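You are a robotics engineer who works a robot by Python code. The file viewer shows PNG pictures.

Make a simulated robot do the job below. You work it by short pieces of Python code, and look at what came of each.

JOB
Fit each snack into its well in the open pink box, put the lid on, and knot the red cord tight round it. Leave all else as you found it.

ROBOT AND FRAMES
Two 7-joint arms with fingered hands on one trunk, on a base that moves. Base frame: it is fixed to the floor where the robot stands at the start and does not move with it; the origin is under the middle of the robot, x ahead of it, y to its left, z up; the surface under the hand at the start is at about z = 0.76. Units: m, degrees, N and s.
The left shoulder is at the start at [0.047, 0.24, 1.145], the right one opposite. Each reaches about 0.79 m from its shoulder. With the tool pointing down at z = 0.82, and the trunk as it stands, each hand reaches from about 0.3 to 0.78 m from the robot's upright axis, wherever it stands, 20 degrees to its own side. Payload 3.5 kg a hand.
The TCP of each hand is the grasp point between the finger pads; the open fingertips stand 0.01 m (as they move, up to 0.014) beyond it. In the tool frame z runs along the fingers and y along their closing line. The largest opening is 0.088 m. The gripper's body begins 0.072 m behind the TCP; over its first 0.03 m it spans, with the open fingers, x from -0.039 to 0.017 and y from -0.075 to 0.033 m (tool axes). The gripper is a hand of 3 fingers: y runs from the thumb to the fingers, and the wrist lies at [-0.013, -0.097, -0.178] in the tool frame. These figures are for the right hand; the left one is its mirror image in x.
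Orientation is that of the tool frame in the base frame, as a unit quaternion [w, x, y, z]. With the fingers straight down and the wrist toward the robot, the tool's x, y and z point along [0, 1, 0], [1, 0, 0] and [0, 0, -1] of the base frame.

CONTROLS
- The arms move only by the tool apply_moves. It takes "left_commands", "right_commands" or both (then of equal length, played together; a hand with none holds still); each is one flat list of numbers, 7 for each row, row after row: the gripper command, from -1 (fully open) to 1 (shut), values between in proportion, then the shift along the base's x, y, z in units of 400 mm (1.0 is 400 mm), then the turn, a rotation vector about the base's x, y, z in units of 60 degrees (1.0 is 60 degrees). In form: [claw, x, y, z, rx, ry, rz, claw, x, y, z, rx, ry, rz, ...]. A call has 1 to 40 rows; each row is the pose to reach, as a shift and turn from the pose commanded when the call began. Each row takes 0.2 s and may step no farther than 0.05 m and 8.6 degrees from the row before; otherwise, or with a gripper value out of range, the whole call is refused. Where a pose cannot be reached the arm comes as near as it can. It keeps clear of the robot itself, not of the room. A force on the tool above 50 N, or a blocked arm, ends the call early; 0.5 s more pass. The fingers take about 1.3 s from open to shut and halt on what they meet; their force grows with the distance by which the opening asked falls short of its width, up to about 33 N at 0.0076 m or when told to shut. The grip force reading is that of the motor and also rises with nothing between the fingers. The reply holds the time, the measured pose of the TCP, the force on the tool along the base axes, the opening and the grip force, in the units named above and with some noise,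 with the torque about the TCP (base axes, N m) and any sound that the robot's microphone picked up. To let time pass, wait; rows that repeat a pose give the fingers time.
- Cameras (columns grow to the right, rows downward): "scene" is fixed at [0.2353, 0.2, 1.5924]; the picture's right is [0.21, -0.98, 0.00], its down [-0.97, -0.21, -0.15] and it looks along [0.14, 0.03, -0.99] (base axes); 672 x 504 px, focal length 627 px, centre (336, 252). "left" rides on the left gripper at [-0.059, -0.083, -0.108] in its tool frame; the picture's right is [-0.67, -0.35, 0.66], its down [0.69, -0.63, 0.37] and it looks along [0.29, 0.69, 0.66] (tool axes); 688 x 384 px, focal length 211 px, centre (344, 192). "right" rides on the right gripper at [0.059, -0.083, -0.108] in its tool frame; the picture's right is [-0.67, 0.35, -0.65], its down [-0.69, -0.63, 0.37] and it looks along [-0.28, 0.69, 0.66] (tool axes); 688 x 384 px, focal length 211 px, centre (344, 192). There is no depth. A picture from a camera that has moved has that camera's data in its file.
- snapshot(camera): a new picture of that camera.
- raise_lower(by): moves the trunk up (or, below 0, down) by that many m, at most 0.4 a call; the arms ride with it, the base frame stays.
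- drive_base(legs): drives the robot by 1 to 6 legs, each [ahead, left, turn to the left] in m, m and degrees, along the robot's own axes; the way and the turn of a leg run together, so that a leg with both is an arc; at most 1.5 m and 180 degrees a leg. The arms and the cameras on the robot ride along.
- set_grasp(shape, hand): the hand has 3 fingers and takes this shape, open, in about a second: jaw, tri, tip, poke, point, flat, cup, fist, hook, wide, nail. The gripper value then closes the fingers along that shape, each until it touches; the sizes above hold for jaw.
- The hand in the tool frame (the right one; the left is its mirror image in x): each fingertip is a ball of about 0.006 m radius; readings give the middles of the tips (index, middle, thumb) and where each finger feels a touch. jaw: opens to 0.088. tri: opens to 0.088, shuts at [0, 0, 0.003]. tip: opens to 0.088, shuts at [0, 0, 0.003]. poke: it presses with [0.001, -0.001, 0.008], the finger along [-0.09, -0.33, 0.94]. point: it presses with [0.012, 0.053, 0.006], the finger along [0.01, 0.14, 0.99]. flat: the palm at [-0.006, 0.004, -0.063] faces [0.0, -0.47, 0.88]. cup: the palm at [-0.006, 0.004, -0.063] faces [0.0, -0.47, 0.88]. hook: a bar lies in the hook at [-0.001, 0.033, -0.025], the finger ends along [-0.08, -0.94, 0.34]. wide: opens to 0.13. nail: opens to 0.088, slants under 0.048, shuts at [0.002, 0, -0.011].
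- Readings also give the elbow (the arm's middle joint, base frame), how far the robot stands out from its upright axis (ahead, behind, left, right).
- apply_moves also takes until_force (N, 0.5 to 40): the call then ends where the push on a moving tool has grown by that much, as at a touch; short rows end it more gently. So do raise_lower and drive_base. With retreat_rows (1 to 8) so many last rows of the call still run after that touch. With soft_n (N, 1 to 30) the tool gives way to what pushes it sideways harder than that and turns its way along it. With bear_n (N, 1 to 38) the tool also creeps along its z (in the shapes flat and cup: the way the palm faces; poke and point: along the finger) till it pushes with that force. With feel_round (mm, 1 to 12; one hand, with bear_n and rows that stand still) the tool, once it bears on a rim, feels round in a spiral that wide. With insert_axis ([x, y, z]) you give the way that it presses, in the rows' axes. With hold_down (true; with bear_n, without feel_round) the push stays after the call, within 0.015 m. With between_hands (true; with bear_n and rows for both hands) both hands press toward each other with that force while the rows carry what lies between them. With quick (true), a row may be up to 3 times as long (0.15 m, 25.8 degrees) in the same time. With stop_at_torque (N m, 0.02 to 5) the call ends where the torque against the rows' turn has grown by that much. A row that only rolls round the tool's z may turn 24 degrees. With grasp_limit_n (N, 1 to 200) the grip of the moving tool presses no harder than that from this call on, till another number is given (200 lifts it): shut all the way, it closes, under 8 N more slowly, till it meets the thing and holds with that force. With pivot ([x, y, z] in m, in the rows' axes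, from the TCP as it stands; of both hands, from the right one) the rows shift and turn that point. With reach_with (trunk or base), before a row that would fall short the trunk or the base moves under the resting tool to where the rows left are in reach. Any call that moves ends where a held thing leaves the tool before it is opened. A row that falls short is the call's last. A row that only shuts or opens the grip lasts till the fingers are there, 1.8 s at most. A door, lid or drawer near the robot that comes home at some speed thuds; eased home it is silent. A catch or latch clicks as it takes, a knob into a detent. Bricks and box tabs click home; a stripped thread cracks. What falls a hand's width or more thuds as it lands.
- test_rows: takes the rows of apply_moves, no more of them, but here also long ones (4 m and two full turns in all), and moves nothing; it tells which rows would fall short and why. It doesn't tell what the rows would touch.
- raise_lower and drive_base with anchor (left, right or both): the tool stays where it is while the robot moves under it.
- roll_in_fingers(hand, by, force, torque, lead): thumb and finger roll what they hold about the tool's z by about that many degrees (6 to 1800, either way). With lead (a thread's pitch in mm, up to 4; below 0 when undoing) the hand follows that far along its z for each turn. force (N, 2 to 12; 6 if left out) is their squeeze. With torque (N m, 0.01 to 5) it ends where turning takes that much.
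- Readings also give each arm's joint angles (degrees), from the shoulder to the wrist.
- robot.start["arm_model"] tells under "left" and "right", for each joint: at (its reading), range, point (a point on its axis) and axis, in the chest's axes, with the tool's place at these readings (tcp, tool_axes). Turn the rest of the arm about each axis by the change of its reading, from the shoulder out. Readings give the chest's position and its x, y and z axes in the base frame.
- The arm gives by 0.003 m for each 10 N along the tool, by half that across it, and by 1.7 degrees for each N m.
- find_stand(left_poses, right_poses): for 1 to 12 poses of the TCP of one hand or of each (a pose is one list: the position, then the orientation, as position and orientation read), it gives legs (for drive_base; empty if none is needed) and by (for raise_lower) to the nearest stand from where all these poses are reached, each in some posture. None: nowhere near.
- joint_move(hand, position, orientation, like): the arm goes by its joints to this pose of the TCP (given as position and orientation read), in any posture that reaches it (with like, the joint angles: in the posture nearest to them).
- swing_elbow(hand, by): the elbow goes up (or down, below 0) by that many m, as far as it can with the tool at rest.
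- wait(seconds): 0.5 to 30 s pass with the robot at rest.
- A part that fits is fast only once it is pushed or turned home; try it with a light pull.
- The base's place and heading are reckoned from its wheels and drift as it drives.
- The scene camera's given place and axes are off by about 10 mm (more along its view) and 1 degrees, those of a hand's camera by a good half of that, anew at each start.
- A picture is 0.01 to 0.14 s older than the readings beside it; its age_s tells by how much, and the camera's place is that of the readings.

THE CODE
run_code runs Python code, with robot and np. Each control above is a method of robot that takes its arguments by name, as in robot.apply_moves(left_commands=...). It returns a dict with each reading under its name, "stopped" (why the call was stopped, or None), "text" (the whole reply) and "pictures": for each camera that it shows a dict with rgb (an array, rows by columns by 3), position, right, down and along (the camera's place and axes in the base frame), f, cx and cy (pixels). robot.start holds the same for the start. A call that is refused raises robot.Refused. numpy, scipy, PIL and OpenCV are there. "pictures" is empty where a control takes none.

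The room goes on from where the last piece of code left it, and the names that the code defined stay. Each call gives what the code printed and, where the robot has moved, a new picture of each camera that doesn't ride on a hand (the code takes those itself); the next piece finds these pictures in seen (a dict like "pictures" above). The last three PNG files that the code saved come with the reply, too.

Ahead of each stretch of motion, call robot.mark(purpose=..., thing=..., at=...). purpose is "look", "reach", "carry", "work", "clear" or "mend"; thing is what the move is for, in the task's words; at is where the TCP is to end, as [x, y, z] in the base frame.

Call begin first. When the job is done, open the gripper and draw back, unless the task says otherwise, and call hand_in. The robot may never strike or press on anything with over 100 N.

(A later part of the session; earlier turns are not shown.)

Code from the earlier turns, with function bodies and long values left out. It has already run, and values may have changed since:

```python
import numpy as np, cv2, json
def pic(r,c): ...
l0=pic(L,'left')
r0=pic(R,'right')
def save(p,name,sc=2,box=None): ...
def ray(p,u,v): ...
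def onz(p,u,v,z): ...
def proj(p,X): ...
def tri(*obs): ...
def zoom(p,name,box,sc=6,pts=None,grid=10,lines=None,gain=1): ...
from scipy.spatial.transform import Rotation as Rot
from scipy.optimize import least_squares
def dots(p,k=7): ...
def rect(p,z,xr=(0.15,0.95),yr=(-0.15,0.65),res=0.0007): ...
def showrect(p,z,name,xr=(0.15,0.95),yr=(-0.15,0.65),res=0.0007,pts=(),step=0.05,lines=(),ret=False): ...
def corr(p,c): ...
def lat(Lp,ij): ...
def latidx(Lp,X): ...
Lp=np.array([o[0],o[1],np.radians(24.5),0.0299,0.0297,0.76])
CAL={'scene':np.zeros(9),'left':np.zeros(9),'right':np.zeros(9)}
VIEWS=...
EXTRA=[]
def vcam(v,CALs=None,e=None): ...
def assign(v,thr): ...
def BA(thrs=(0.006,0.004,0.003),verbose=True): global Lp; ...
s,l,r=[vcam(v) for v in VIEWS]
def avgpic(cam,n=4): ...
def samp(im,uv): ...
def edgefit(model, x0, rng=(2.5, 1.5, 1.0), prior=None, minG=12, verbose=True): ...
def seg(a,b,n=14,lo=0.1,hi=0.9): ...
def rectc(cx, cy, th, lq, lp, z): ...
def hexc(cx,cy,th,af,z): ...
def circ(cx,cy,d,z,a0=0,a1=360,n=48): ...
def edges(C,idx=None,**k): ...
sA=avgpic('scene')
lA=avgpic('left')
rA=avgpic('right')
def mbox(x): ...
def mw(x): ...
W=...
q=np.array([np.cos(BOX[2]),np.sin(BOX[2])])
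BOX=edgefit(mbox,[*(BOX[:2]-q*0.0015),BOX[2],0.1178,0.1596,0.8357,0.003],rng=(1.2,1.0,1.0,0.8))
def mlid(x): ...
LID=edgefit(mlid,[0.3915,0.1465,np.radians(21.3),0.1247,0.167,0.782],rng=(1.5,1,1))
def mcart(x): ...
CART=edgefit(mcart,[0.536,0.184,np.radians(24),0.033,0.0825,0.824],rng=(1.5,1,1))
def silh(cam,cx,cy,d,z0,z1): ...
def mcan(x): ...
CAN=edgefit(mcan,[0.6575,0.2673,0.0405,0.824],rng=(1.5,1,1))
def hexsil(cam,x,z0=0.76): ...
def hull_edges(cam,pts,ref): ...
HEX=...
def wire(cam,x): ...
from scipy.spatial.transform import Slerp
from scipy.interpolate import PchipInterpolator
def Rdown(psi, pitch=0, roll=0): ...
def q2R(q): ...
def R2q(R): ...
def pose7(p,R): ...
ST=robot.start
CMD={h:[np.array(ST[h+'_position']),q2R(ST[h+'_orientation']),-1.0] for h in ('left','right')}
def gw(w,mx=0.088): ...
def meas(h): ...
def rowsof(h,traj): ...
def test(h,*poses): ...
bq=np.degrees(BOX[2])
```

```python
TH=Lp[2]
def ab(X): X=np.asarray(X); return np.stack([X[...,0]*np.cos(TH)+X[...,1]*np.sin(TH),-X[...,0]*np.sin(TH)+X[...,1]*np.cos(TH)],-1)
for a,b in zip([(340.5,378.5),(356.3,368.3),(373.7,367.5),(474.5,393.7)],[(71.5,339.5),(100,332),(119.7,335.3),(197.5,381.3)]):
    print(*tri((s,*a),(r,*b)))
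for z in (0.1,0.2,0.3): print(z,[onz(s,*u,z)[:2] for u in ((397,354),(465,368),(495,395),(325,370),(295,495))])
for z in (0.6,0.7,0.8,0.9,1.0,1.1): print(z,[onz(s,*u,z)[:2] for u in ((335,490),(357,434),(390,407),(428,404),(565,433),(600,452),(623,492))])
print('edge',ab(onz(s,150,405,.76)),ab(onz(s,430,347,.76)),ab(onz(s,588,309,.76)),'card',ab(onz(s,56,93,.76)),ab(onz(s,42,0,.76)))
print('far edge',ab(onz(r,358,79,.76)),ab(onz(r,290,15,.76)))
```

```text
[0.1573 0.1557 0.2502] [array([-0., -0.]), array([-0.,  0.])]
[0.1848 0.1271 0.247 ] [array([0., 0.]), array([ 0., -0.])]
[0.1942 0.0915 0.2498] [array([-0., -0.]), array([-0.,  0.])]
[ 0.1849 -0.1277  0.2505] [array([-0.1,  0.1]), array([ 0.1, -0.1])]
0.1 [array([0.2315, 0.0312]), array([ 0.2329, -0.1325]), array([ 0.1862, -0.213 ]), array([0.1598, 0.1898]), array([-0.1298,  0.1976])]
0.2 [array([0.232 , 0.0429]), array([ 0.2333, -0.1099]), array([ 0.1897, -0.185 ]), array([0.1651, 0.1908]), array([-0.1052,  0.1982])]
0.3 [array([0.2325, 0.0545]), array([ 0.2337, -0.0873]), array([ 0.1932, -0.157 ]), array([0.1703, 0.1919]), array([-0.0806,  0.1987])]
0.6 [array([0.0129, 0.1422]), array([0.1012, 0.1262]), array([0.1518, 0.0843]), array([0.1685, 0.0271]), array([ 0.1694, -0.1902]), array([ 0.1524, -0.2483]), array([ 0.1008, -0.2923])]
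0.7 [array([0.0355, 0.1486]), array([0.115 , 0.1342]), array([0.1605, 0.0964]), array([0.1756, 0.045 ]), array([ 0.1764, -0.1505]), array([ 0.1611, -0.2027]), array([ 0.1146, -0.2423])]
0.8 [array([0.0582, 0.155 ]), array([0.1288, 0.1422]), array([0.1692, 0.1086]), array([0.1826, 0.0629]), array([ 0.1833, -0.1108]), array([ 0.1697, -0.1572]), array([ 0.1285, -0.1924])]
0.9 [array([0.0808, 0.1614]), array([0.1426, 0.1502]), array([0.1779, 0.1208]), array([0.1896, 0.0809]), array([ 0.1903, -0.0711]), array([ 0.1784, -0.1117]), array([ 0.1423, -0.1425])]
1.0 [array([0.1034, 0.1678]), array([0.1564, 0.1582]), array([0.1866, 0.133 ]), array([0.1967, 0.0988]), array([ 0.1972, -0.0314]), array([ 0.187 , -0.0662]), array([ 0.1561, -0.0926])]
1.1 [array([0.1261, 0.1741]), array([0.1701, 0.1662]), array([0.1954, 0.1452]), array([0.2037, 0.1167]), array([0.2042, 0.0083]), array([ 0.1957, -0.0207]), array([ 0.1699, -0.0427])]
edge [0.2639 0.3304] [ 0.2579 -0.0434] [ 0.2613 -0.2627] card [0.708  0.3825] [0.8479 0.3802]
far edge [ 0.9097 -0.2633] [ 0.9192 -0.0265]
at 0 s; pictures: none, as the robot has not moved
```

```python
def torob(p,psi,fw=0.025,lf=0.0,turn=np.degrees(TH)):
    t=np.radians(turn); x=p[0]*np.cos(t)+p[1]*np.sin(t)-fw; y=-p[0]*np.sin(t)+p[1]*np.cos(t)-lf
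    return [x,y,p[2]],Rdown(psi-turn)
def testw(h,*ps,**k): test(h,*[torob(p,psi,**k) for p,psi in ps])
testw('right',([0.81,0.201,0.815],18.4))
testw('right',([0.81,0.201,0.85],18.4))
testw('right',([0.339,0.334,0.92],bq+60),([0.339,0.334,0.82],bq+60))
testw('right',([0.66,0.268,0.87],30),([0.66,0.268,0.812],30),([0.2835,0.333,0.92],bq+90),([0.2835,0.333,0.82],bq+90))
testw('right',([0.3915,0.1467,0.85],21.4),([0.3915,0.1467,0.765],21.4),([0.296,0.355,0.87],bq),([0.296,0.355,0.79],bq))
testw('left',([0.3915,0.1467,0.85],21.4),([0.3915,0.1467,0.765],21.4),([0.296,0.355,0.87],bq),([0.296,0.355,0.79],bq))
testw('left',([0.536,0.184,0.87],24.2),([0.536,0.184,0.812],24.2),([0.45,0.28,0.92],-15),([0.269,0.391,0.92],bq-90),([0.269,0.391,0.82],bq-90))
testw('left',([0.66,0.268,0.87],0),([0.66,0.268,0.812],0),([0.2835,0.333,0.92],bq-90),([0.2835,0.333,0.82],bq-90))
for pit in (10,20,30):
    p,R=torob([0.81,0.201,0.83],18.4); test('right',(p,Rdown(-6,pit)))
```

```text
right right hand would fall short: row 1 (row 1: the arm is stretched; short by 0.069 m and 1.0 degrees; the last pose is in reach with the trunk moved by -0.2 m; with reach_with the robot looks for a place from which the rows are in reach)
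right fingertips at the last pose, as now bent (base frame): [[0.844, -0.153, 0.814], [0.843, -0.167, 0.813], [0.745, -0.148, 0.815]]
right right hand would fall short: row 1 (row 1: the arm is stretched; short by 0.06 m and 1.0 degrees; the last pose is in reach with the trunk moved by -0.2 m; with reach_with the robot looks for a place from which the rows are in reach)
right fingertips at the last pose, as now bent (base frame): [[0.844, -0.153, 0.849], [0.843, -0.167, 0.848], [0.745, -0.148, 0.85]]
right every row is in reach
right fingertips at the last pose, as now bent (base frame): [[0.431, 0.211, 0.819], [0.444, 0.208, 0.818], [0.406, 0.115, 0.82]]
right right hand would fall short: row 3, 4 (row 3: joint 7 at its end (1 is at the shoulder); short by 0.124 m and 30.0 degrees; another posture of the arm reaches the last pose; with reach_with the robot looks for a place from which the rows are in reach)
right fingertips at the last pose, as now bent (base frame): [[0.354, 0.232, 0.819], [0.368, 0.236, 0.818], [0.38, 0.136, 0.82]]
right every row is in reach
right fingertips at the last pose, as now bent (base frame): [[0.437, 0.215, 0.789], [0.441, 0.202, 0.788], [0.341, 0.189, 0.79]]
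left left hand would fall short: row 1, 2, 3 (row 1: the arm would meet the other arm; short by 0.148 m and 1.0 degrees; another posture of the arm reaches the last pose; with reach_with the robot looks for a place from which the rows are in reach)
left fingertips at the last pose, as now bent (base frame): [[0.438, 0.205, 0.789], [0.436, 0.219, 0.788], [0.34, 0.188, 0.79]]
left left hand would fall short: row 2 (row 2: the arm would meet the other arm; short by 0.027 m and 0.0 degrees; another posture of the arm reaches the last pose; with reach_with the robot looks for a place from which the rows are in reach)
left fingertips at the last pose, as now bent (base frame): [[0.385, 0.194, 0.819], [0.399, 0.196, 0.818], [0.369, 0.292, 0.82]]
left left hand would fall short: row 2 (row 2: the arm is stretched; short by 0.008 m and 0.0 degrees; another posture of the arm reaches the last pose; with reach_with the robot looks for a place from which the rows are in reach)
left fingertips at the last pose, as now bent (base frame): [[0.374, 0.135, 0.819], [0.388, 0.137, 0.818], [0.358, 0.233, 0.82]]
right right hand would fall short: row 1 (row 1: the arm is stretched; short by 0.041 m and 1.0 degrees; the last pose is in reach with the trunk moved by -0.15 m; with reach_with the robot looks for a place from which the rows are in reach)
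right fingertips at the last pose, as now bent (base frame): [[0.843, -0.153, 0.837], [0.843, -0.167, 0.836], [0.746, -0.148, 0.821]]
right right hand would fall short: row 1 (row 1: the arm is stretched; short by 0.022 m and 1.0 degrees; the last pose is in reach with the trunk moved by -0.1 m; with reach_with the robot looks for a place from which the rows are in reach)
right fingertips at the last pose, as now bent (base frame): [[0.842, -0.153, 0.846], [0.841, -0.167, 0.845], [0.748, -0.148, 0.813]]
right right hand would fall short: row 1 (row 1: the arm is stretched; short by 0.01 m and 1.0 degrees; the last pose is in reach with the trunk moved by -0.1 m; with reach_with the robot looks for a place from which the rows are in reach)
right fingertips at the last pose, as now bent (base frame): [[0.838, -0.153, 0.853], [0.838, -0.167, 0.853], [0.752, -0.149, 0.805]]
at 0 s; pictures: scene
```

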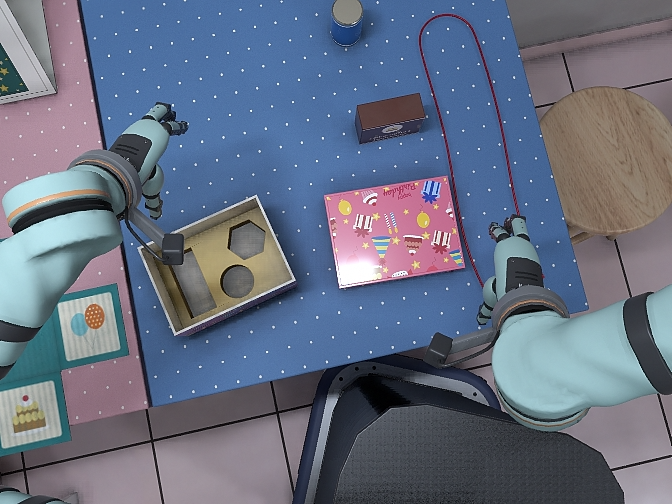

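```python
def mkpath(h,wps,v=0.035,w=7.0,nmin=2,ease=True,n=None):
    # wps: list of (pos,R,g); smooth curve through them from the commanded pose
    P_=[CMD[h][0]]+[np.array(a[0],float) for a in wps]; Rs=[CMD[h][1]]+[a[1] for a in wps]; G=[CMD[h][2]]+[a[2] for a in wps]
    c=[max(np.linalg.norm(P_[i+1]-P_[i])/v,np.degrees((Rs[i+1]*Rs[i].inv()).magnitude())/w,1e-2) for i in range(len(wps))]
    t=np.r_[0,np.cumsum(c)]; f=PchipInterpolator(t,np.array(P_)) if len(t)>2 else (lambda x:np.array(P_[0])+np.outer(x/t[-1],P_[1]-P_[0]))
    sl=Slerp(t,Rot.concatenate(Rs))
    tt=np.linspace(0,t[-1],400); pp=f(tt); rr=sl(tt)
    dc=np.maximum(np.linalg.norm(np.diff(pp,axis=0),axis=1)/v,np.degrees((rr[1:]*rr[:-1].inv()).magnitude())/w)+1e-9
    sc=np.r_[0,np.cumsum(dc)]
    N=n or max(nmin,int(np.ceil(sc[-1]))+(2 if ease and sc[-1]>2 else 0))
    st=np.ones(N)
    if ease and N>=5: st[[0,-1]]=0.35; st[[1,-2]]=0.7
    u=np.clip(np.interp(np.cumsum(st)/st.sum()*sc[-1],sc,tt),0,t[-1])
    return [(f(np.array([x]))[0],sl(x),float(np.interp(x,t,G))) for x in u]
def brief(r,hs=('left','right')):
    print('t',r.get('t'),'stopped:',r['stopped'])
    keys=set(robot.start.keys())
    for h in hs:
        R=q2R(r[h+'_orientation']).as_matrix()
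        print(h,np.array(r[h+'_position']),'psi %.1f'%np.degrees(np.arctan2(R[1,1],R[0,1])),'z',R[:,2].round(3),'F',r[h+'_force'],'T',r[h+'_torque'],'w',r[h+'_gripper_width'],'gf',r[h+'_finger_force'])
        print('   tips',r[h+'_fingertips'],'q',r[h+'_joint angles'],'elbow',r[h+'_elbow'])
    for ln in r['text'].split('\n'):
        if ln.split(':')[0] not in keys: print('  >',ln)
def sync(r,hs=('left','right')):
    global ST
    ST=r
    for h in hs: CMD[h][0],CMD[h][1]=meas(h)
def run(left=None,right=None,check=True,**kw):
    global ST
    tr={h:t for h,t in (('left',left),('right',right)) if t is not None}
    n=max(len(t) for t in tr.values())
    args={h+'_commands':rowsof(h,t+[t[-1]]*(n-len(t))) for h,t in tr.items()}
    if check:
        tx=robot.test_rows(**args)['text']
        if 'fall short' in tx: print('NOT RUN:',tx); raise RuntimeError('short')
    r=robot.apply_moves(**args,**kw); ST=r
    for h,t in tr.items():
        CMD[h]=[np.array(t[-1][0],float),t[-1][1],t[-1][2]]
        if r['stopped'] or any(k in kw for k in ('bear_n','soft_n','feel_round')): CMD[h][0],CMD[h][1]=meas(h)
    brief(r,tuple(tr)); return r
def go(h,wps,kw={},**k): return run(**{h:mkpath(h,wps,**k)},**kw)
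def grip(h,g,n=1,**kw): return run(**{h:[(CMD[h][0],CMD[h][1],g)]*n},check=False,**kw)
def look(cam,add=True,n=2):
    p=avgpic(cam,n); v=dict(cam=cam,p=p,D=dots(p),e=np.zeros(6))
    if add: VIEWS.append(v)
    return v
robot.mark(purpose='reach',thing='snack (brown carton)',at=[0.536,0.184,0.865])
Rc=Rdown(np.degrees(CART[2]))
go('left',[([0.50,0.235,0.905],Rdown(18),gw(0.065)),([CART[0],CART[1],0.865],Rc,gw(0.058))])
v1=look('left'); BA()
l1=vcam(v1); save(l1,'a.png')
```

```text
t 3.3 stopped: None
left [0.5337 0.1821 0.8653] psi 23.8 z [-0.002  0.008 -1.   ] F [1.0, 0.9, -0.5] T [0.01, 0.0, 0.02] w 0.0584 gf 0.1
   tips [[-0.0049, 0.035, 0.0043], [0.0095, 0.0351, 0.0029], [0.0002, -0.0345, 0.0032]] q [49.6, 40.4, -42.4, 108.0, 64.4, -122.8, 119.1] elbow [0.2772, 0.3858, 0.9861]
  > left joints allow a turn about the tool's z of: [320.0, -30.0]
lattice [0.4906 0.2966 0.4297 0.0297 0.0295 0.7613] 24.62108099053212
scene [-6.8366 -7.6223 -0.6273] [-0.7972  0.9193 -0.0738] [ 0.0004 -0.4956 -0.4796]
left [2.5107 0.0308 5.8863] [ 0.2607 -0.2131 -0.1617] [-0.0015 -0.339  -0.5462]
right [-1.0189 -3.5885 -4.998 ] [ 0.1527 -0.5037 -0.2879] [-0.0006 -0.3919 -0.4283]
scene 220 222 rms 0.12 med 0.08 [-0. -0. -0. -0.  0. -0.]
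left 146 152 rms 0.09 med 0.06 [-0.5 -0.5 -0.5  0.8 -0.8 -0.3]
right 116 126 rms 0.10 med 0.07 [-0.  -0.  -0.   0.1 -0.5 -0.3]
left 124 125 rms 0.13 med 0.08 [ 0.5  0.5  0.5 -0.6  0.6  0.1]
at 3 s; pictures: scene, a.png
```

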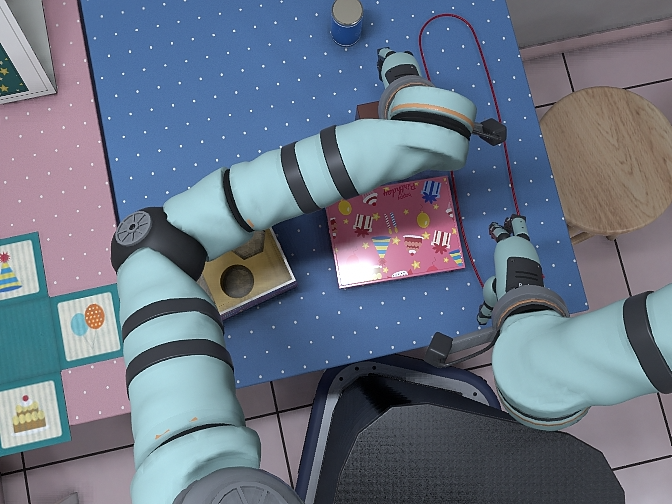

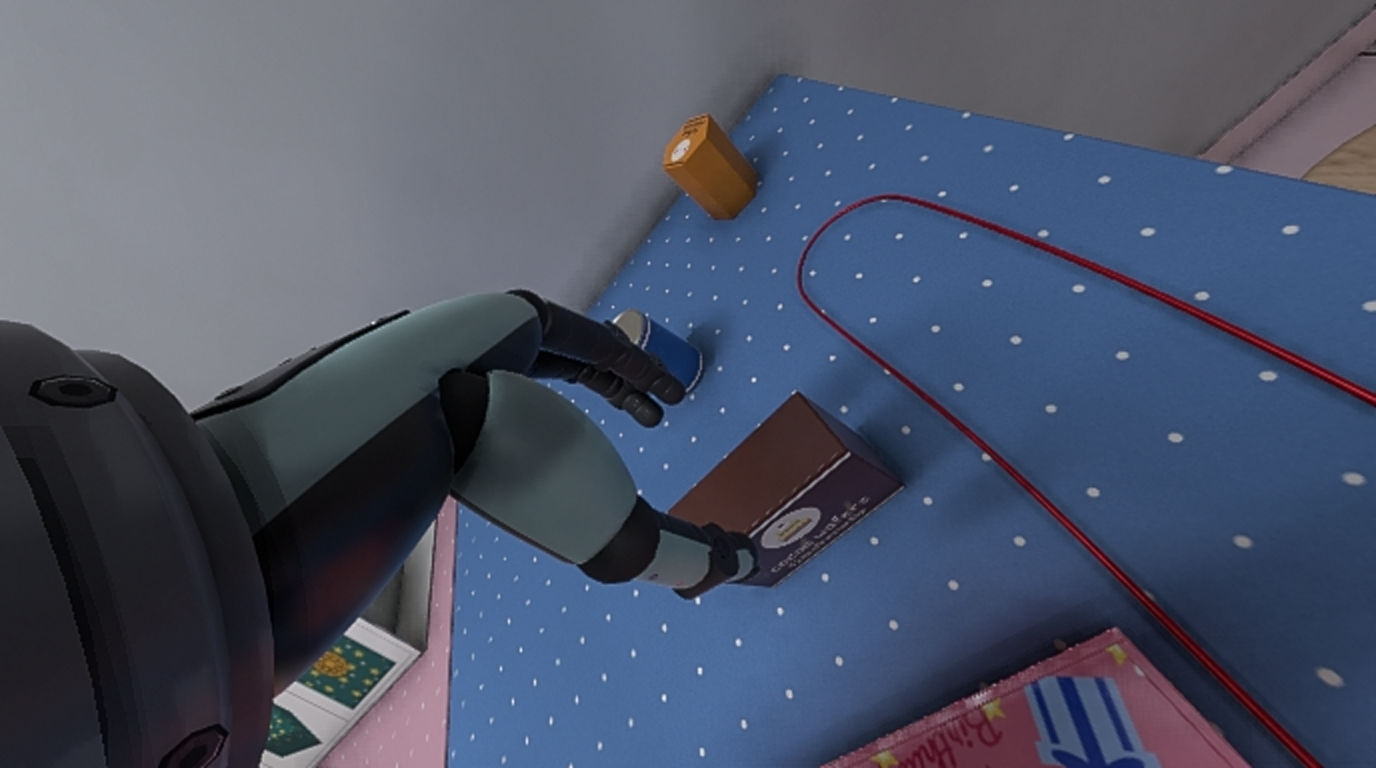

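```python
def refit0(verbose=True):
    global s,l,r,BOX,W,LID,CART,CAN,HEX,_old
    ns=vcam(VIEWS[0]); 
    def mv(x,i,j,z):  # carry an xy over to the new calibration through the scene picture
        u=proj(s,[x[i],x[j],z]); X=onz(ns,*u,z+Lp[5]-_old); x[i],x[j]=X[:2]
    for x,ij,z in ((BOX,[(0,1)],BOX[5]),(W,[(1,2),(5,6),(8,9)],W[0]),(LID,[(0,1)],LID[5]),(CART,[(0,1)],CART[5]),(CAN,[(0,1)],CAN[3]),(HEX,[(0,1)],HEX[4])):
        for i,j in ij: mv(x,i,j,z)
    dz=Lp[5]-_old; BOX[5]+=dz;W[0]+=dz;LID[5]+=dz;CART[5]+=dz;CAN[3]+=dz;HEX[4]+=dz; _old=Lp[5]
    s,l,r=[vcam(v) for v in VIEWS[:3]]; s['rgb']=sA['rgb'];l['rgb']=lA['rgb'];r['rgb']=rA['rgb']
    BOX=edgefit(mbox,BOX,rng=(1.2,1,0.8),verbose=False);W=edgefit(mw,W,rng=(1.5,1,1),verbose=False);LID=edgefit(mlid,LID,rng=(1.5,1),verbose=False)
    CART=edgefit(mcart,CART,rng=(1.5,1),verbose=False);CAN=edgefit(mcan,CAN,rng=(1.5,1),verbose=False)
    for it in range(2):
        ref=hexsil(None,HEX,Lp[5]); HEX=edgefit(lambda x:hull_edges(l,hexsil(l,x,Lp[5]),ref)+hull_edges(r,hexsil(r,x,Lp[5]),ref),HEX,rng=(1.5,),verbose=False)
    if verbose:
        for n in ('BOX','W','LID','CART','CAN','HEX'): print(n,globals()[n])
_old=0.76
refit0()
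def tipsw(h,st=None):
    st=st or ST; return np.array(st[h+'_position'])+q2R(st[h+'_orientation']).apply(np.array(st[h+'_fingertips']))
def ballline(cam,X,rad=0.006):
    d=X-cam['position']; d/=np.linalg.norm(d); a=np.cross(d,[0,0,1.]);a/=np.linalg.norm(a);b=np.cross(d,a); t=np.linspace(0,2*np.pi,30)
    return proj(cam,X+rad*(np.outer(np.cos(t),a)+np.outer(np.sin(t),b)))
def boxwire(cam,x,z0):
    C=rectc(*x[:6]);B=rectc(*x[:5],z0); return [proj(cam,np.array(C+C[:1])),proj(cam,np.array(B+B[:1]))]+[proj(cam,np.array([a,b])) for a,b in zip(C,B)]
zoom(l1,'a.png',(280,140,470,310),6,lines=[ballline(l1,X) for X in tipsw('left')]+boxwire(l1,CART,Lp[5]),gain=1.6)
zoom(l,'b.png',(270,130,420,330),5,lines=[ballline(l,X) for X in tipsw('left',robot.start)],gain=1.6)
zoom(r,'c.png',(280,130,430,330),5,lines=[ballline(r,X) for X in tipsw('right',robot.start)],gain=1.6)
p=v1['p']; Rm=np.stack([p['right'],p['down'],p['along']],1); Rt=meas('left')[1].as_matrix()
print(Rt.T@(p['position']-meas('left')[0]), Rt.T@Rm)
Rm=np.stack([l0['right'],l0['down'],l0['along']],1); Rt=q2R(robot.start['left_orientation']).as_matrix()
print(Rt.T@(l0['position']-robot.start['left_position']), Rt.T@Rm)
```

```text
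BOX [0.2974 0.3565 0.6459 0.1171 0.1585 0.8364 0.003 ]
W [0.7854 0.3406 0.3356 0.6469 0.0472 0.2853 0.3348 0.0437 0.2707 0.3922 0.6437 0.0855 0.0362]
LID [0.3932 0.15   0.3774 0.1249 0.1664 0.7839]
CART [0.5366 0.1879 0.4261 0.0324 0.0825 0.8259]
CAN [0.6589 0.2709 0.0403 0.8266]
HEX [0.8092 0.2053 0.3289 0.0434 0.827 ]
[-0.0587 -0.0835 -0.1098] [[-0.6717  0.6827  0.2877]
 [-0.3462 -0.6326  0.6928]
 [ 0.655   0.3658  0.6613]]
[-0.0612 -0.0843 -0.107 ] [[-0.6696  0.6847  0.2879]
 [-0.3465 -0.6308  0.6942]
 [ 0.6569  0.3651  0.6596]]
at 3 s; pictures: a.png, b.png, c.png
```

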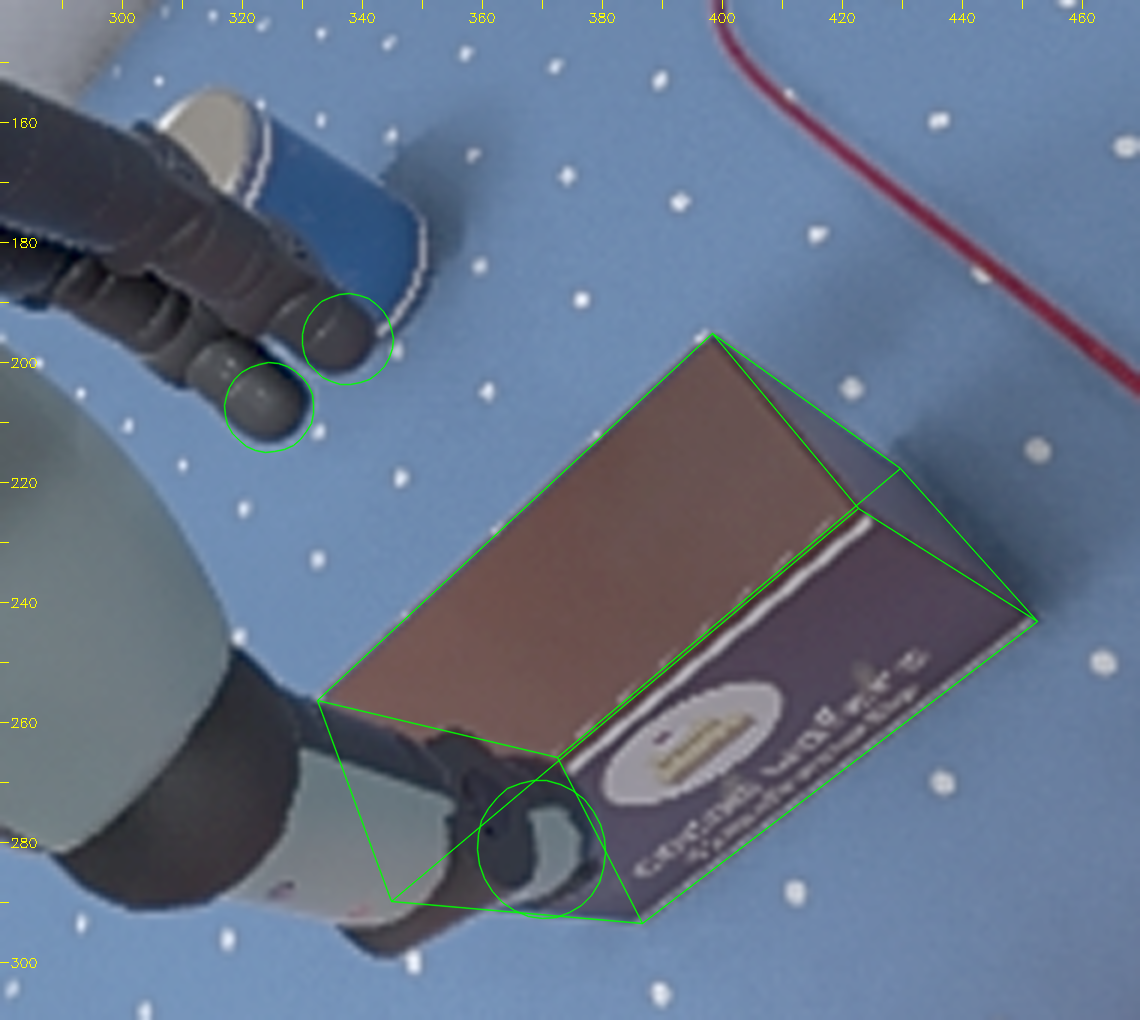

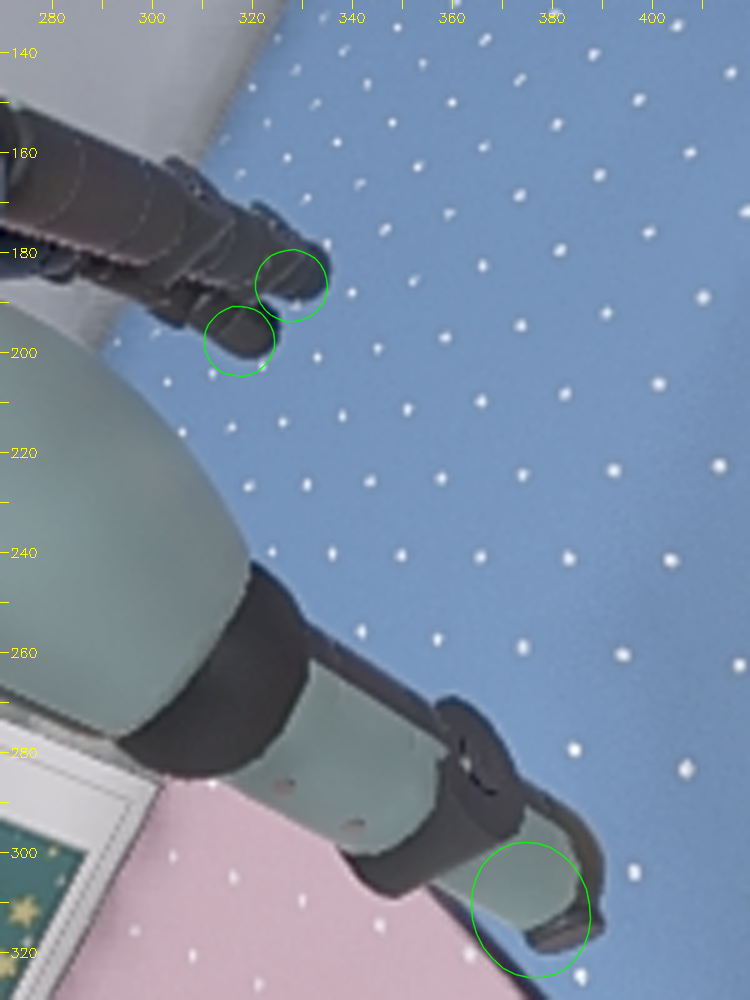

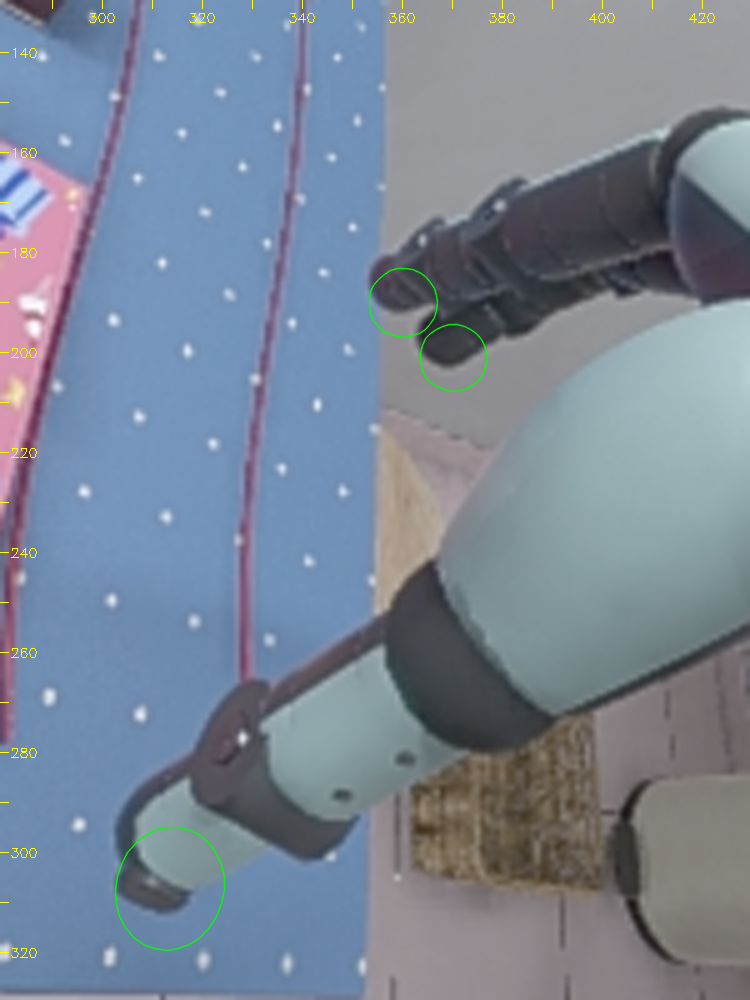

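```python
print(ST['text'])
for i in range(3):
    z=robot.snapshot(camera='left'); p=z['pictures']['left']; print(list(z.keys()),p['position'],p['along'],p['age_s'])
z=robot.snapshot(camera='right'); p=z['pictures']['right']; print(p['position'],r0['position'])
print(ST['pictures'].keys())
```

```text
t: 3.3
left_position: [0.5337, 0.1821, 0.8653]
left_orientation: [-0.003, 0.546, 0.838, 0.003]
left_force: [1.0, 0.9, -0.5]
left_torque: [0.01, 0.0, 0.02]
left_gripper_width: 0.0584
left_finger_force: 0.1
left_shape: jaw
left_fingertips: [[-0.0049, 0.035, 0.0043], [0.0095, 0.0351, 0.0029], [0.0002, -0.0345, 0.0032]]
left_joint angles: [49.6, 40.4, -42.4, 108.0, 64.4, -122.8, 119.1]
left_elbow: [0.2772, 0.3858, 0.9861]
right_position: [0.34, 0.0467, 0.9274]
right_orientation: [0.0, 0.707, 0.707, -0.002]
right_force: [0.8, -0.7, 0.6]
right_torque: [-0.02, -0.01, -0.03]
right_gripper_width: 0.0874
right_finger_force: 0.0
right_shape: jaw
right_fingertips: [[0.0055, 0.0491, 0.0023], [-0.009, 0.0498, 0.0031], [0.0001, -0.0498, 0.0013]]
right_joint angles: [126.8, 18.6, -105.3, 125.7, -140.0, 87.6, -65.2]
right_elbow: [0.3382, -0.1615, 1.295]
left joints allow a turn about the tool's z of: [320.0, -30.0]
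trunk travel left (down, up): [-0.225, 0.23]
robot x, y, heading: [0.0008, 0.0034, -0.0]
stands out: [0.587, 0.23, 0.458, 0.301]
chest position: [0.0156, 0.0005, 1.1476]
chest axes: [[0.9897, -0.0002, -0.143], [0.0, 1.0, -0.001], [0.143, 0.001, 0.9897]]
['stopped', 'text', 'taken', 'pictures'] [0.4812 0.0938 0.9745] [ 0.5164  0.5485 -0.6577] 0.116
['stopped', 'text', 'taken', 'pictures'] [0.4812 0.0938 0.9745] [ 0.5164  0.5485 -0.6577] 0.116
['stopped', 'text', 'taken', 'pictures'] [0.4812 0.0938 0.9745] [ 0.5164  0.5485 -0.6577] 0.116
[0.2572 0.1077 1.0342] [0.2568 0.1079 1.0346]
dict_keys([])
at 3 s; pictures: none, as the robot has not moved
```

```python
def camT(p):
    T=np.eye(4); M=np.stack([p['right'],p['down'],p['along']],1); U,_,Vt=np.linalg.svd(M); T[:3,:3]=U@Vt; T[:3,3]=p['position']; return T
def mkT(p,R): T=np.eye(4); T[:3,:3]=R.as_matrix(); T[:3,3]=p; return T
def unT(T): return T[:3,3].copy(),Rot.from_matrix(T[:3,:3])
inv=np.linalg.inv
Ml=Rot.from_matrix([(inv(mkT(*meas('left')))@camT(v1['p']))[:3,:3],(inv(mkT(robot.start['left_position'],q2R(robot.start['left_orientation'])))@camT(l0))[:3,:3]]).mean()
Mr=Rot.from_matrix((inv(mkT(robot.start['right_position'],q2R(robot.start['right_orientation'])))@camT(r0))[:3,:3])
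MOUNT={'left':mkT([-0.059,-0.083,-0.108],Ml),'right':mkT([0.059,-0.083,-0.108],Mr)}
def calT(c): return mkT(c[:3],Rot.from_rotvec(c[3:6]))
def toolcam(h,C=None):
    T=MOUNT[h]; return corr(dict(position=T[:3,3],right=T[:3,0],down=T[:3,1],along=T[:3,2],f=210.7,cx=344.,cy=192.),(C or CAL)[h])
def trueT(v): return camT(vcam(v))@inv(MOUNT[v['cam']]@calT(CAL[v['cam']]))
TIPOBS=[('left',ST['left_fingertips'][0],(335.8,195.5)),('left',ST['left_fingertips'][1],(324.2,206.5))]
EXTRA[:]=[lambda L_,C_: np.concatenate([(proj(toolcam(h,C_),X)-uv)/0.6 for h,X,uv in TIPOBS])]
import inspect
ESIG=np.array([1.3e-3]*3+[3e-3]*3)
def BA(thrs=(0.006,0.004,0.003),verbose=True):
    global Lp
    for thr in thrs:
        for v in VIEWS: assign(v,thr)
        x0=np.concatenate([Lp]+[CAL[k] for k in CAL]+[v['e'] for v in VIEWS])
        def un(x): return x[:6],{k:x[6+9*i:15+9*i] for i,k in enumerate(CAL)},x[33:].reshape(-1,6)
        def res(x):
            L_,C_,E_=un(x); r=[]
            for v,e in zip(VIEWS,E_):
                d=(proj(vcam(v,C_,e),lat(L_,v['ij']))-v['uv']).ravel()/0.3
                r.append(d/np.sqrt(1+np.abs(d)/2))
                r.append(e/((1e-3 if v['cam']=='scene' else v.get('loose',1))*ESIG))
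            for k in C_:
                s=1 if k=='scene' else 0.55
                r.append(C_[k][:6]/(s*np.array([0.007,0.007,0.012,0.012,0.012,0.012])))
                r.append((C_[k][6:]-[0,-.5,-.5])/[0.002,0.1,0.1])
            r.append([(L_[5]-0.76)/0.005])
            for f in EXTRA: r.append(f(L_,C_))
            return np.concatenate(r)
        sc=np.concatenate([[1e-3]*6]+[[1e-3]*7+[1,1]]*3+[[1e-3]*6]*len(VIEWS))
        sol=least_squares(res,x0,x_scale=sc,max_nfev=25)
        Lp,C_,E_=un(sol.x); CAL.update(C_)
        for v,e in zip(VIEWS,E_): v['e']=e
    if verbose:
        print('lattice',Lp,np.degrees(Lp[2]))
        for k in CAL: print(k,CAL[k][:3]*1000,np.degrees(CAL[k][3:6]),CAL[k][6:])
        for v in VIEWS:
            d=proj(vcam(v),lat(Lp,v['ij']))-v['uv']; print(v['cam'],len(d),len(v['D']),'rms %.2f'%np.sqrt((d**2).mean()),np.round(v['e']*1000,1))
BA(); refit0(); print(EXTRA[0](Lp,CAL))
def psiof(R): M=R.as_matrix(); return np.degrees(np.arctan2(M[1,1],M[0,1]))
def showT(T,n=''): p,R=unT(T); print(n,p,'psi %.2f'%psiof(R),'z',R.as_matrix()[:,2])
showT(trueT(v1),'true now'); showT(mkT(*CMD['left'][:2]),'cmd'); showT(trueT(VIEWS[1]),'true start L'); showT(trueT(VIEWS[2]),'true start R')
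```

```text
lattice [0.4878 0.2951 0.4281 0.0298 0.0296 0.7621] 24.526612313963426
scene [-6.2924 -4.1354 -5.2605] [-0.8029  0.9323  0.0197] [-0.     -0.4997 -0.4985]
left [2.8826 1.142  1.4396] [ 0.2926 -0.1986 -0.0878] [-0.0009 -0.4843 -0.5346]
right [ 0.0139 -0.4358 -8.2992] [ 0.0869 -0.4182 -0.1991] [-0.0007 -0.4744 -0.4755]
scene 220 222 rms 0.12 [-0. -0. -0. -0.  0.  0.]
left 146 152 rms 0.09 [-0.5 -0.8 -0.4  1.1 -0.7 -0.4]
right 115 126 rms 0.10 [-0.  -0.1 -0.3  0.3 -1.5 -0.7]
left 124 125 rms 0.13 [ 1.   0.7  0.7  0.2  0.2 -0.1]
BOX [0.2938 0.3556 0.6442 0.1176 0.1592 0.8376 0.0031]
W [0.7864 0.3371 0.3345 0.6448 0.0474 0.2816 0.3338 0.0439 0.267  0.3915 0.642  0.0858 0.0363]
LID [0.3897 0.148  0.376  0.1254 0.1671 0.7849]
CART [0.5338 0.1859 0.4245 0.0326 0.0829 0.8271]
CAN [0.6567 0.269  0.0405 0.8277]
HEX [0.8075 0.2029 0.327  0.0436 0.828 ]
[ 0.9315 -0.1182 -0.9817  0.1808]
true now [0.5328 0.182  0.8657] psi 23.87 z [-0.0018  0.0068 -1.    ]
cmd [0.5361 0.1844 0.865 ] psi 24.17 z [ 0.  0. -1.]
true start L [0.3772 0.4139 0.9325] psi -0.23 z [ 0.0006 -0.0005 -1.    ]
true start R [0.3394 0.049  0.9267] psi 0.07 z [-0.0024 -0.0009 -1.    ]
at 3 s; pictures: none, as the robot has not moved
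```

```python
OFF={h:[np.zeros(3),Rot.identity()] for h in CMD}
def setoff(v):
    h=v['cam']; p,R=unT(trueT(v)); OFF[h]=[p-CMD[h][0],R*CMD[h][1].inv()]
    print('off',h,OFF[h][0]*1000,np.degrees(OFF[h][1].as_rotvec()))
def cw(h,p,R,g): return (np.array(p,float)-OFF[h][0],OFF[h][1].inv()*R,g)
def cur(h): return CMD[h][0]+OFF[h][0],OFF[h][1]*CMD[h][1]
setoff(v1)
ZT=Lp[5]
pg=np.array([CART[0],CART[1],CART[5]-0.010+0.0035]); Rc=Rdown(np.degrees(CART[2]))
robot.mark(purpose='reach',thing='snack (brown carton)',at=list(pg))
go('left',[cw('left',pg+[0,0,0.02],Rc,gw(0.054)),cw('left',pg,Rc,gw(0.05))],v=0.02)
grip('left',1.0,grasp_limit_n=10)
v2=look('left',add=False); assign(v2,0.005)
def fitview(v,loose=1):
    for thr in (0.007,0.004,0.003):
        assign(v,thr)
        def res(e):
            d=(proj(vcam(v,None,e),lat(Lp,v['ij']))-v['uv']).ravel()/0.3
            return np.r_[d/np.sqrt(1+np.abs(d)/2),e/(ESIG*loose)]
        v['e']=least_squares(res,v['e'],x_scale=1e-3).x
    d=proj(vcam(v),lat(Lp,v['ij']))-v['uv']; print(v['cam'],len(d),'/',len(v['D']),'rms %.2f'%np.sqrt((d**2).mean()) if len(d) else '', 'e',np.round(v['e']*1000,1))
    return vcam(v)
l2=fitview(v2); showT(trueT(v2),'true')
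zoom(l2,'a.png',(250,120,560,384),4,lines=[ballline(toolcam('left'),np.array(X)) for X in ST['left_fingertips']]+boxwire(l2,CART,ZT),gain=1.5)
```

```text
off left [-3.3474 -2.3748  0.6572] [ 0.3886  0.1061 -0.2977]
t 4.8 stopped: None
left [0.5351 0.1851 0.8201] psi 24.5 z [-0.001 -0.002 -1.   ] F [0.3, -0.6, 0.3] T [-0.01, -0.08, 0.03] w 0.0502 gf 0.0
   tips [[-0.005, 0.0307, 0.004], [0.009, 0.0304, 0.0027], [0.0007, -0.0306, 0.0035]] q [46.5, 39.7, -45.2, 103.9, 55.8, -113.1, 115.4] elbow [0.2641, 0.3851, 0.9731]
  > left joints allow a turn about the tool's z of: [310.0, -40.0]
t 6.4 stopped: None
left [0.535 0.185 0.82 ] psi 24.5 z [-0.001 -0.002 -1.   ] F [0.0, 0.0, 0.6] T [-0.05, 0.01, 0.03] w 0.0284 gf 10.1
   tips [[-0.0049, 0.0194, 0.0026], [0.0095, 0.0197, 0.0033], [-0.0002, -0.0223, 0.0026]] q [46.5, 39.7, -45.2, 103.9, 55.8, -113.1, 115.4] elbow [0.2641, 0.3851, 0.9731]
  > left_mean force: [0.03, -0.07, 0.22]
  > left_touch: [[-0.0044, 0.016, 0.0027], [0.0092, 0.0164, 0.0039], [0.0001, -0.0178, 0.0025]]
  > right_mean force: [-0.15, -0.14, 0.01]
  > left joints allow a turn about the tool's z of: [310.0, -40.0]
left 124 / 124 rms 0.14 e [ 0.4  0.  -1.4 -0.9 -0.5 -1. ]
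true [0.5344 0.1852 0.8223] psi 24.37 z [-0.0008 -0.0031 -1.    ]
at 6 s; pictures: scene, a.png
```

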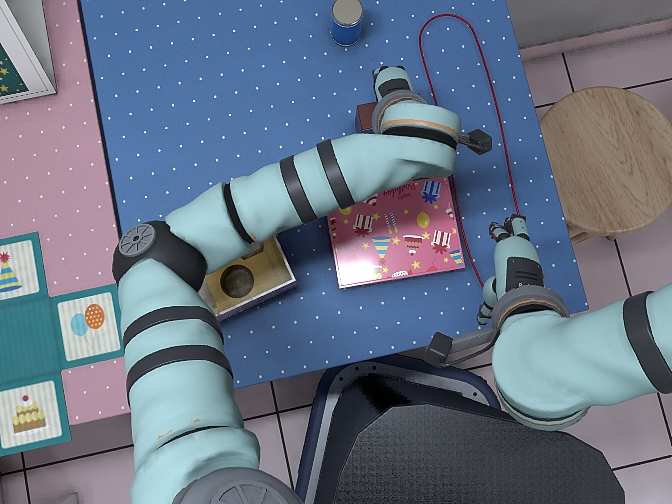

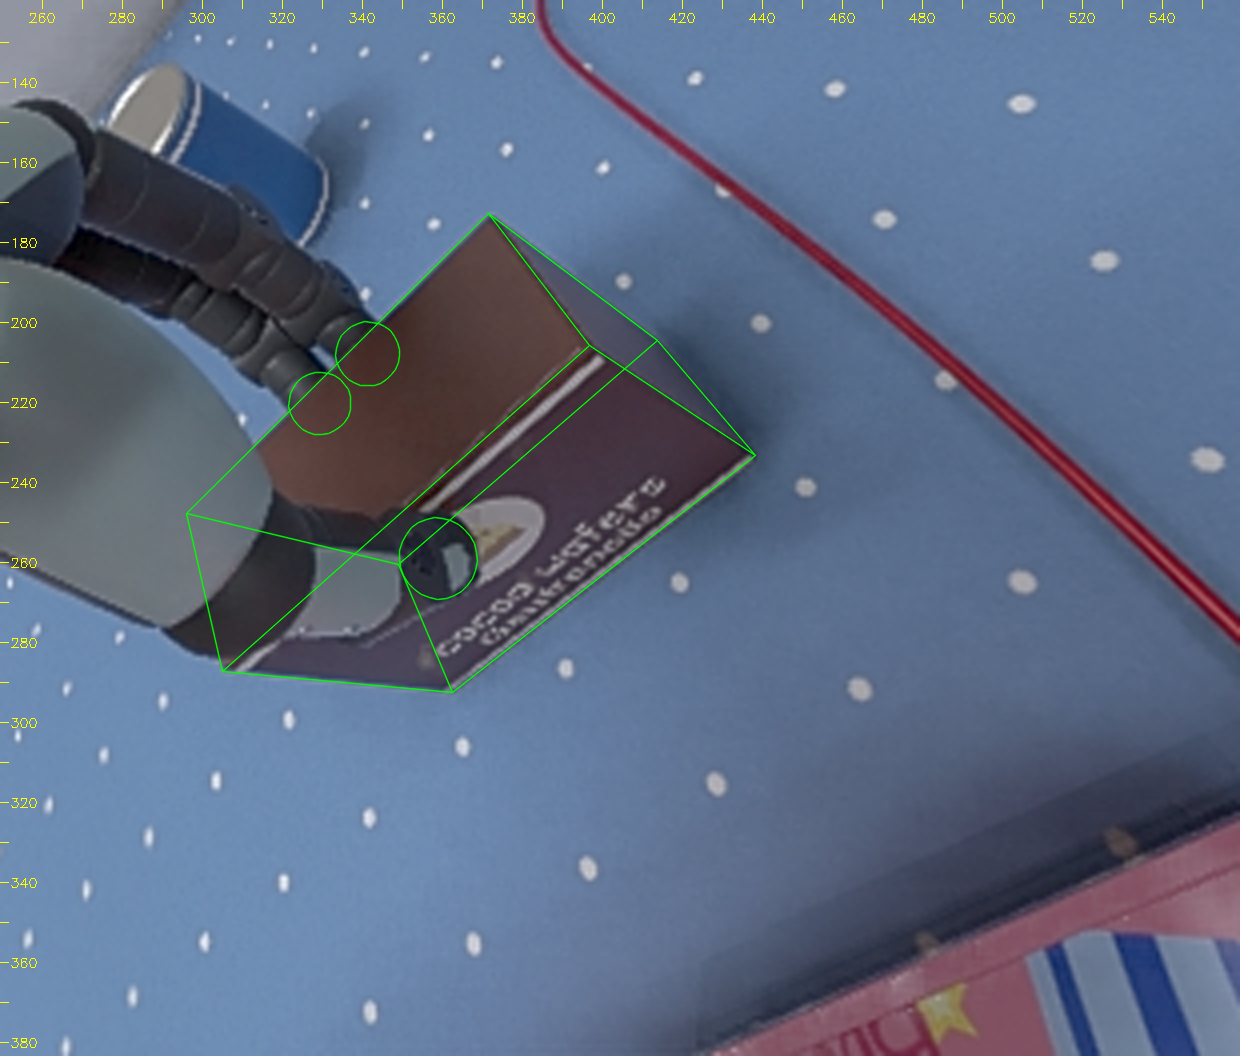

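```python
VIEWS.append(v2)
def objT(x,y,z,th): return mkT([x,y,z],Rot.from_rotvec([0,0,th]))
INH=inv(trueT(v2))@objT(CART[0],CART[1],ZT,CART[2])   # carton's bottom middle in the tool frame
print(INH[:3,3]); setoff(v2)
def tool_for(To): return unT(To@inv(INH))
thw=BOX[2]-np.pi/2
p1,R1=tool_for(objT(W[8],W[9],BOX[5]+0.012,thw))
p0,R0=cur('left')
robot.mark(purpose='carry',thing='snack (brown carton)',at=list(p1-[0,0,0.08]))
sl=Slerp([0,1],Rot.concatenate([R0,R1]))
go('left',[cw('left',p0+[-0.002,0.002,0.03],R0,1),cw('left',[0.47,0.24,0.908],sl(0.25),1),cw('left',[0.34,0.34,0.922],sl(0.75),1),cw('left',p1,R1,1)])
v3=look('left'); l3=fitview(v3); showT(trueT(v3),'true'); showT(mkT(p1,R1),'want')
def prism(T,poly,h):
    B=[T[:3,:3]@np.r_[q,0]+T[:3,3] for q in poly]; C=[T[:3,:3]@np.r_[q,h]+T[:3,3] for q in poly]; return B,C
def pwire(cam,T,poly,h):
    B,C=prism(T,poly,h); o=[proj(cam,np.array(C+C[:1])),proj(cam,np.array(B+B[:1]))]
    return o+([proj(cam,np.array([a,b])) for a,b in zip(C,B)] if len(poly)<10 else [])
cpoly=[c[:2] for c in rectc(0,0,0,CART[3],CART[4],0)]; HS=CART[5]-ZT
def loop(C): return np.array(list(C)+[C[0]])
def boxlines(cam):
    return [proj(cam,loop(rectc(*BOX[:6]))),proj(cam,loop(hexc(*W[1:5],W[0]))),proj(cam,circ(*W[5:8],W[0])),proj(cam,loop(rectc(*W[8:13],W[0])))]
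zoom(l3,'a.png',(250,100,600,384),4,lines=pwire(l3,trueT(v3)@INH,cpoly,HS)+boxlines(l3),gain=1.4)
```

```text
[ 0.0011 -0.0002  0.0602]
off left [-2.6726 -3.0918  2.4229] [ 0.2095  0.1523 -0.2517]
t 9.8 stopped: None
left [0.2651 0.3939 0.9097] psi -52.7 z [ 0.01  -0.005 -1.   ] F [-0.2, 0.7, -0.7] T [0.03, -0.02, 0.02] w 0.0278 gf 9.8
   tips [[-0.0045, 0.0187, 0.0039], [0.0095, 0.0197, 0.0033], [-0.0011, -0.0222, 0.0023]] q [-40.6, 66.4, 40.1, 130.0, 123.6, -74.4, -25.1] elbow [-0.0737, 0.5168, 1.0865]
  > left_touch: [[-0.0048, 0.016, 0.0045], [0.0083, 0.0163, 0.0039], [-0.0003, -0.0182, 0.0026]]
  > left joints allow a turn about the tool's z of: [190.0, -40.0]
left 107 / 109 rms 0.13 e [-1.5 -0.9  1.   0.2 -3.6  0.5]
true [0.2671 0.3922 0.9111] psi -52.93 z [ 0.0116 -0.0068 -0.9999]
want [0.2665 0.3907 0.9099] psi -53.04 z [-0.0032  0.0001 -1.    ]
at 10 s; pictures: scene, a.png
```

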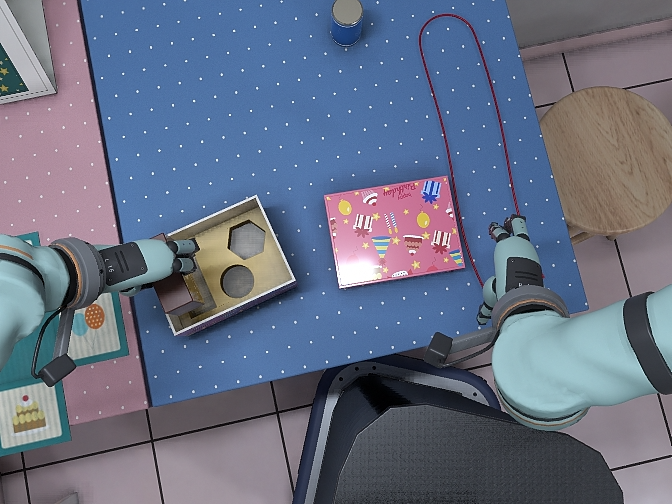

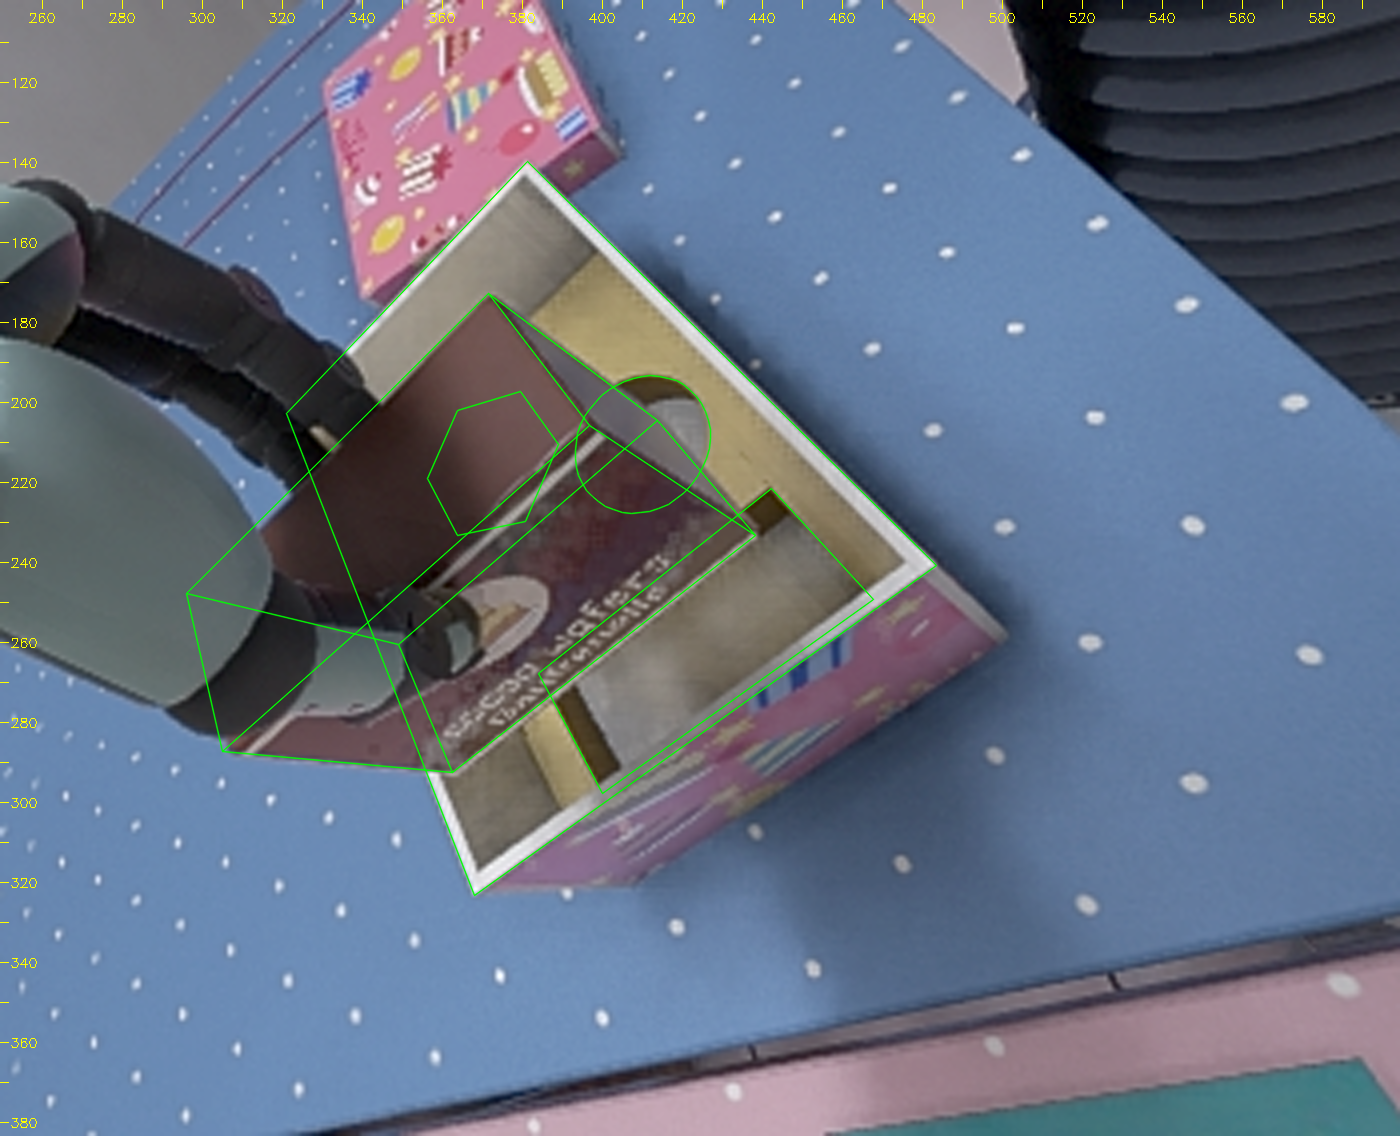

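```python
setoff(v3)
p1,R1=tool_for(objT(W[8],W[9],W[0]+0.004,thw))
go('left',[cw('left',p1+[0,0,0.04],R1,1),cw('left',p1,R1,1)],v=0.018)
v4=look('left'); l4=fitview(v4); 
def showobj(T,n='obj'): print(n,T[:3,3],'yaw %.2f'%np.degrees(np.arctan2(T[1,0],T[0,0])),'up',T[:3,2])
showobj(trueT(v4)@INH); print('well',W[8:10],W[0],np.degrees(thw))
zoom(l4,'a.png',(250,80,600,384),4,lines=pwire(l4,trueT(v4)@INH,cpoly,HS)+boxlines(l4),gain=1.4)
sN=dict(s); sN['rgb']=avgpic('scene',2)['rgb']
zoom(sN,'b.png',(100,180,315,345),5,lines=pwire(sN,trueT(v4)@INH,cpoly,HS)+boxlines(sN)+[ballline(sN,X) for X in (trueT(v4)@np.c_[np.array(ST['left_fingertips']),np.ones(3)].T).T[:,:3]],gain=1.3)
```

```text
off left [-2.0797 -1.5442  3.6857] [-0.1838 -0.6952 -0.1356]
t 11.5 stopped: None
left [0.2654 0.3903 0.8477] psi -52.7 z [-0.014 -0.003 -1.   ] F [0.3, 0.4, -0.8] T [0.0, -0.01, -0.01] w 0.0278 gf 10.0
   tips [[-0.0045, 0.0187, 0.0039], [0.0095, 0.0197, 0.0033], [-0.0011, -0.0222, 0.0023]] q [-35.2, 63.8, 26.2, 126.2, 114.1, -70.1, -29.2] elbow [-0.0648, 0.5095, 1.0592]
  > left_touch: [[-0.0054, 0.0165, 0.0038], [0.0096, 0.0163, 0.0024], [-0.0016, -0.0176, 0.0032]]
  > left joints allow a turn about the tool's z of: [210.0, -50.0]
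left 113 / 113 rms 0.17 e [-1.  -1.2  0.4  1.5  1.3  1. ]
obj [0.2677 0.3904 0.7891] yaw -52.97 up [0.0112 0.003  0.9999]
well [0.267  0.3915] 0.7864358539334098 -53.08881909161117
at 11 s; pictures: scene, a.png, b.png
```

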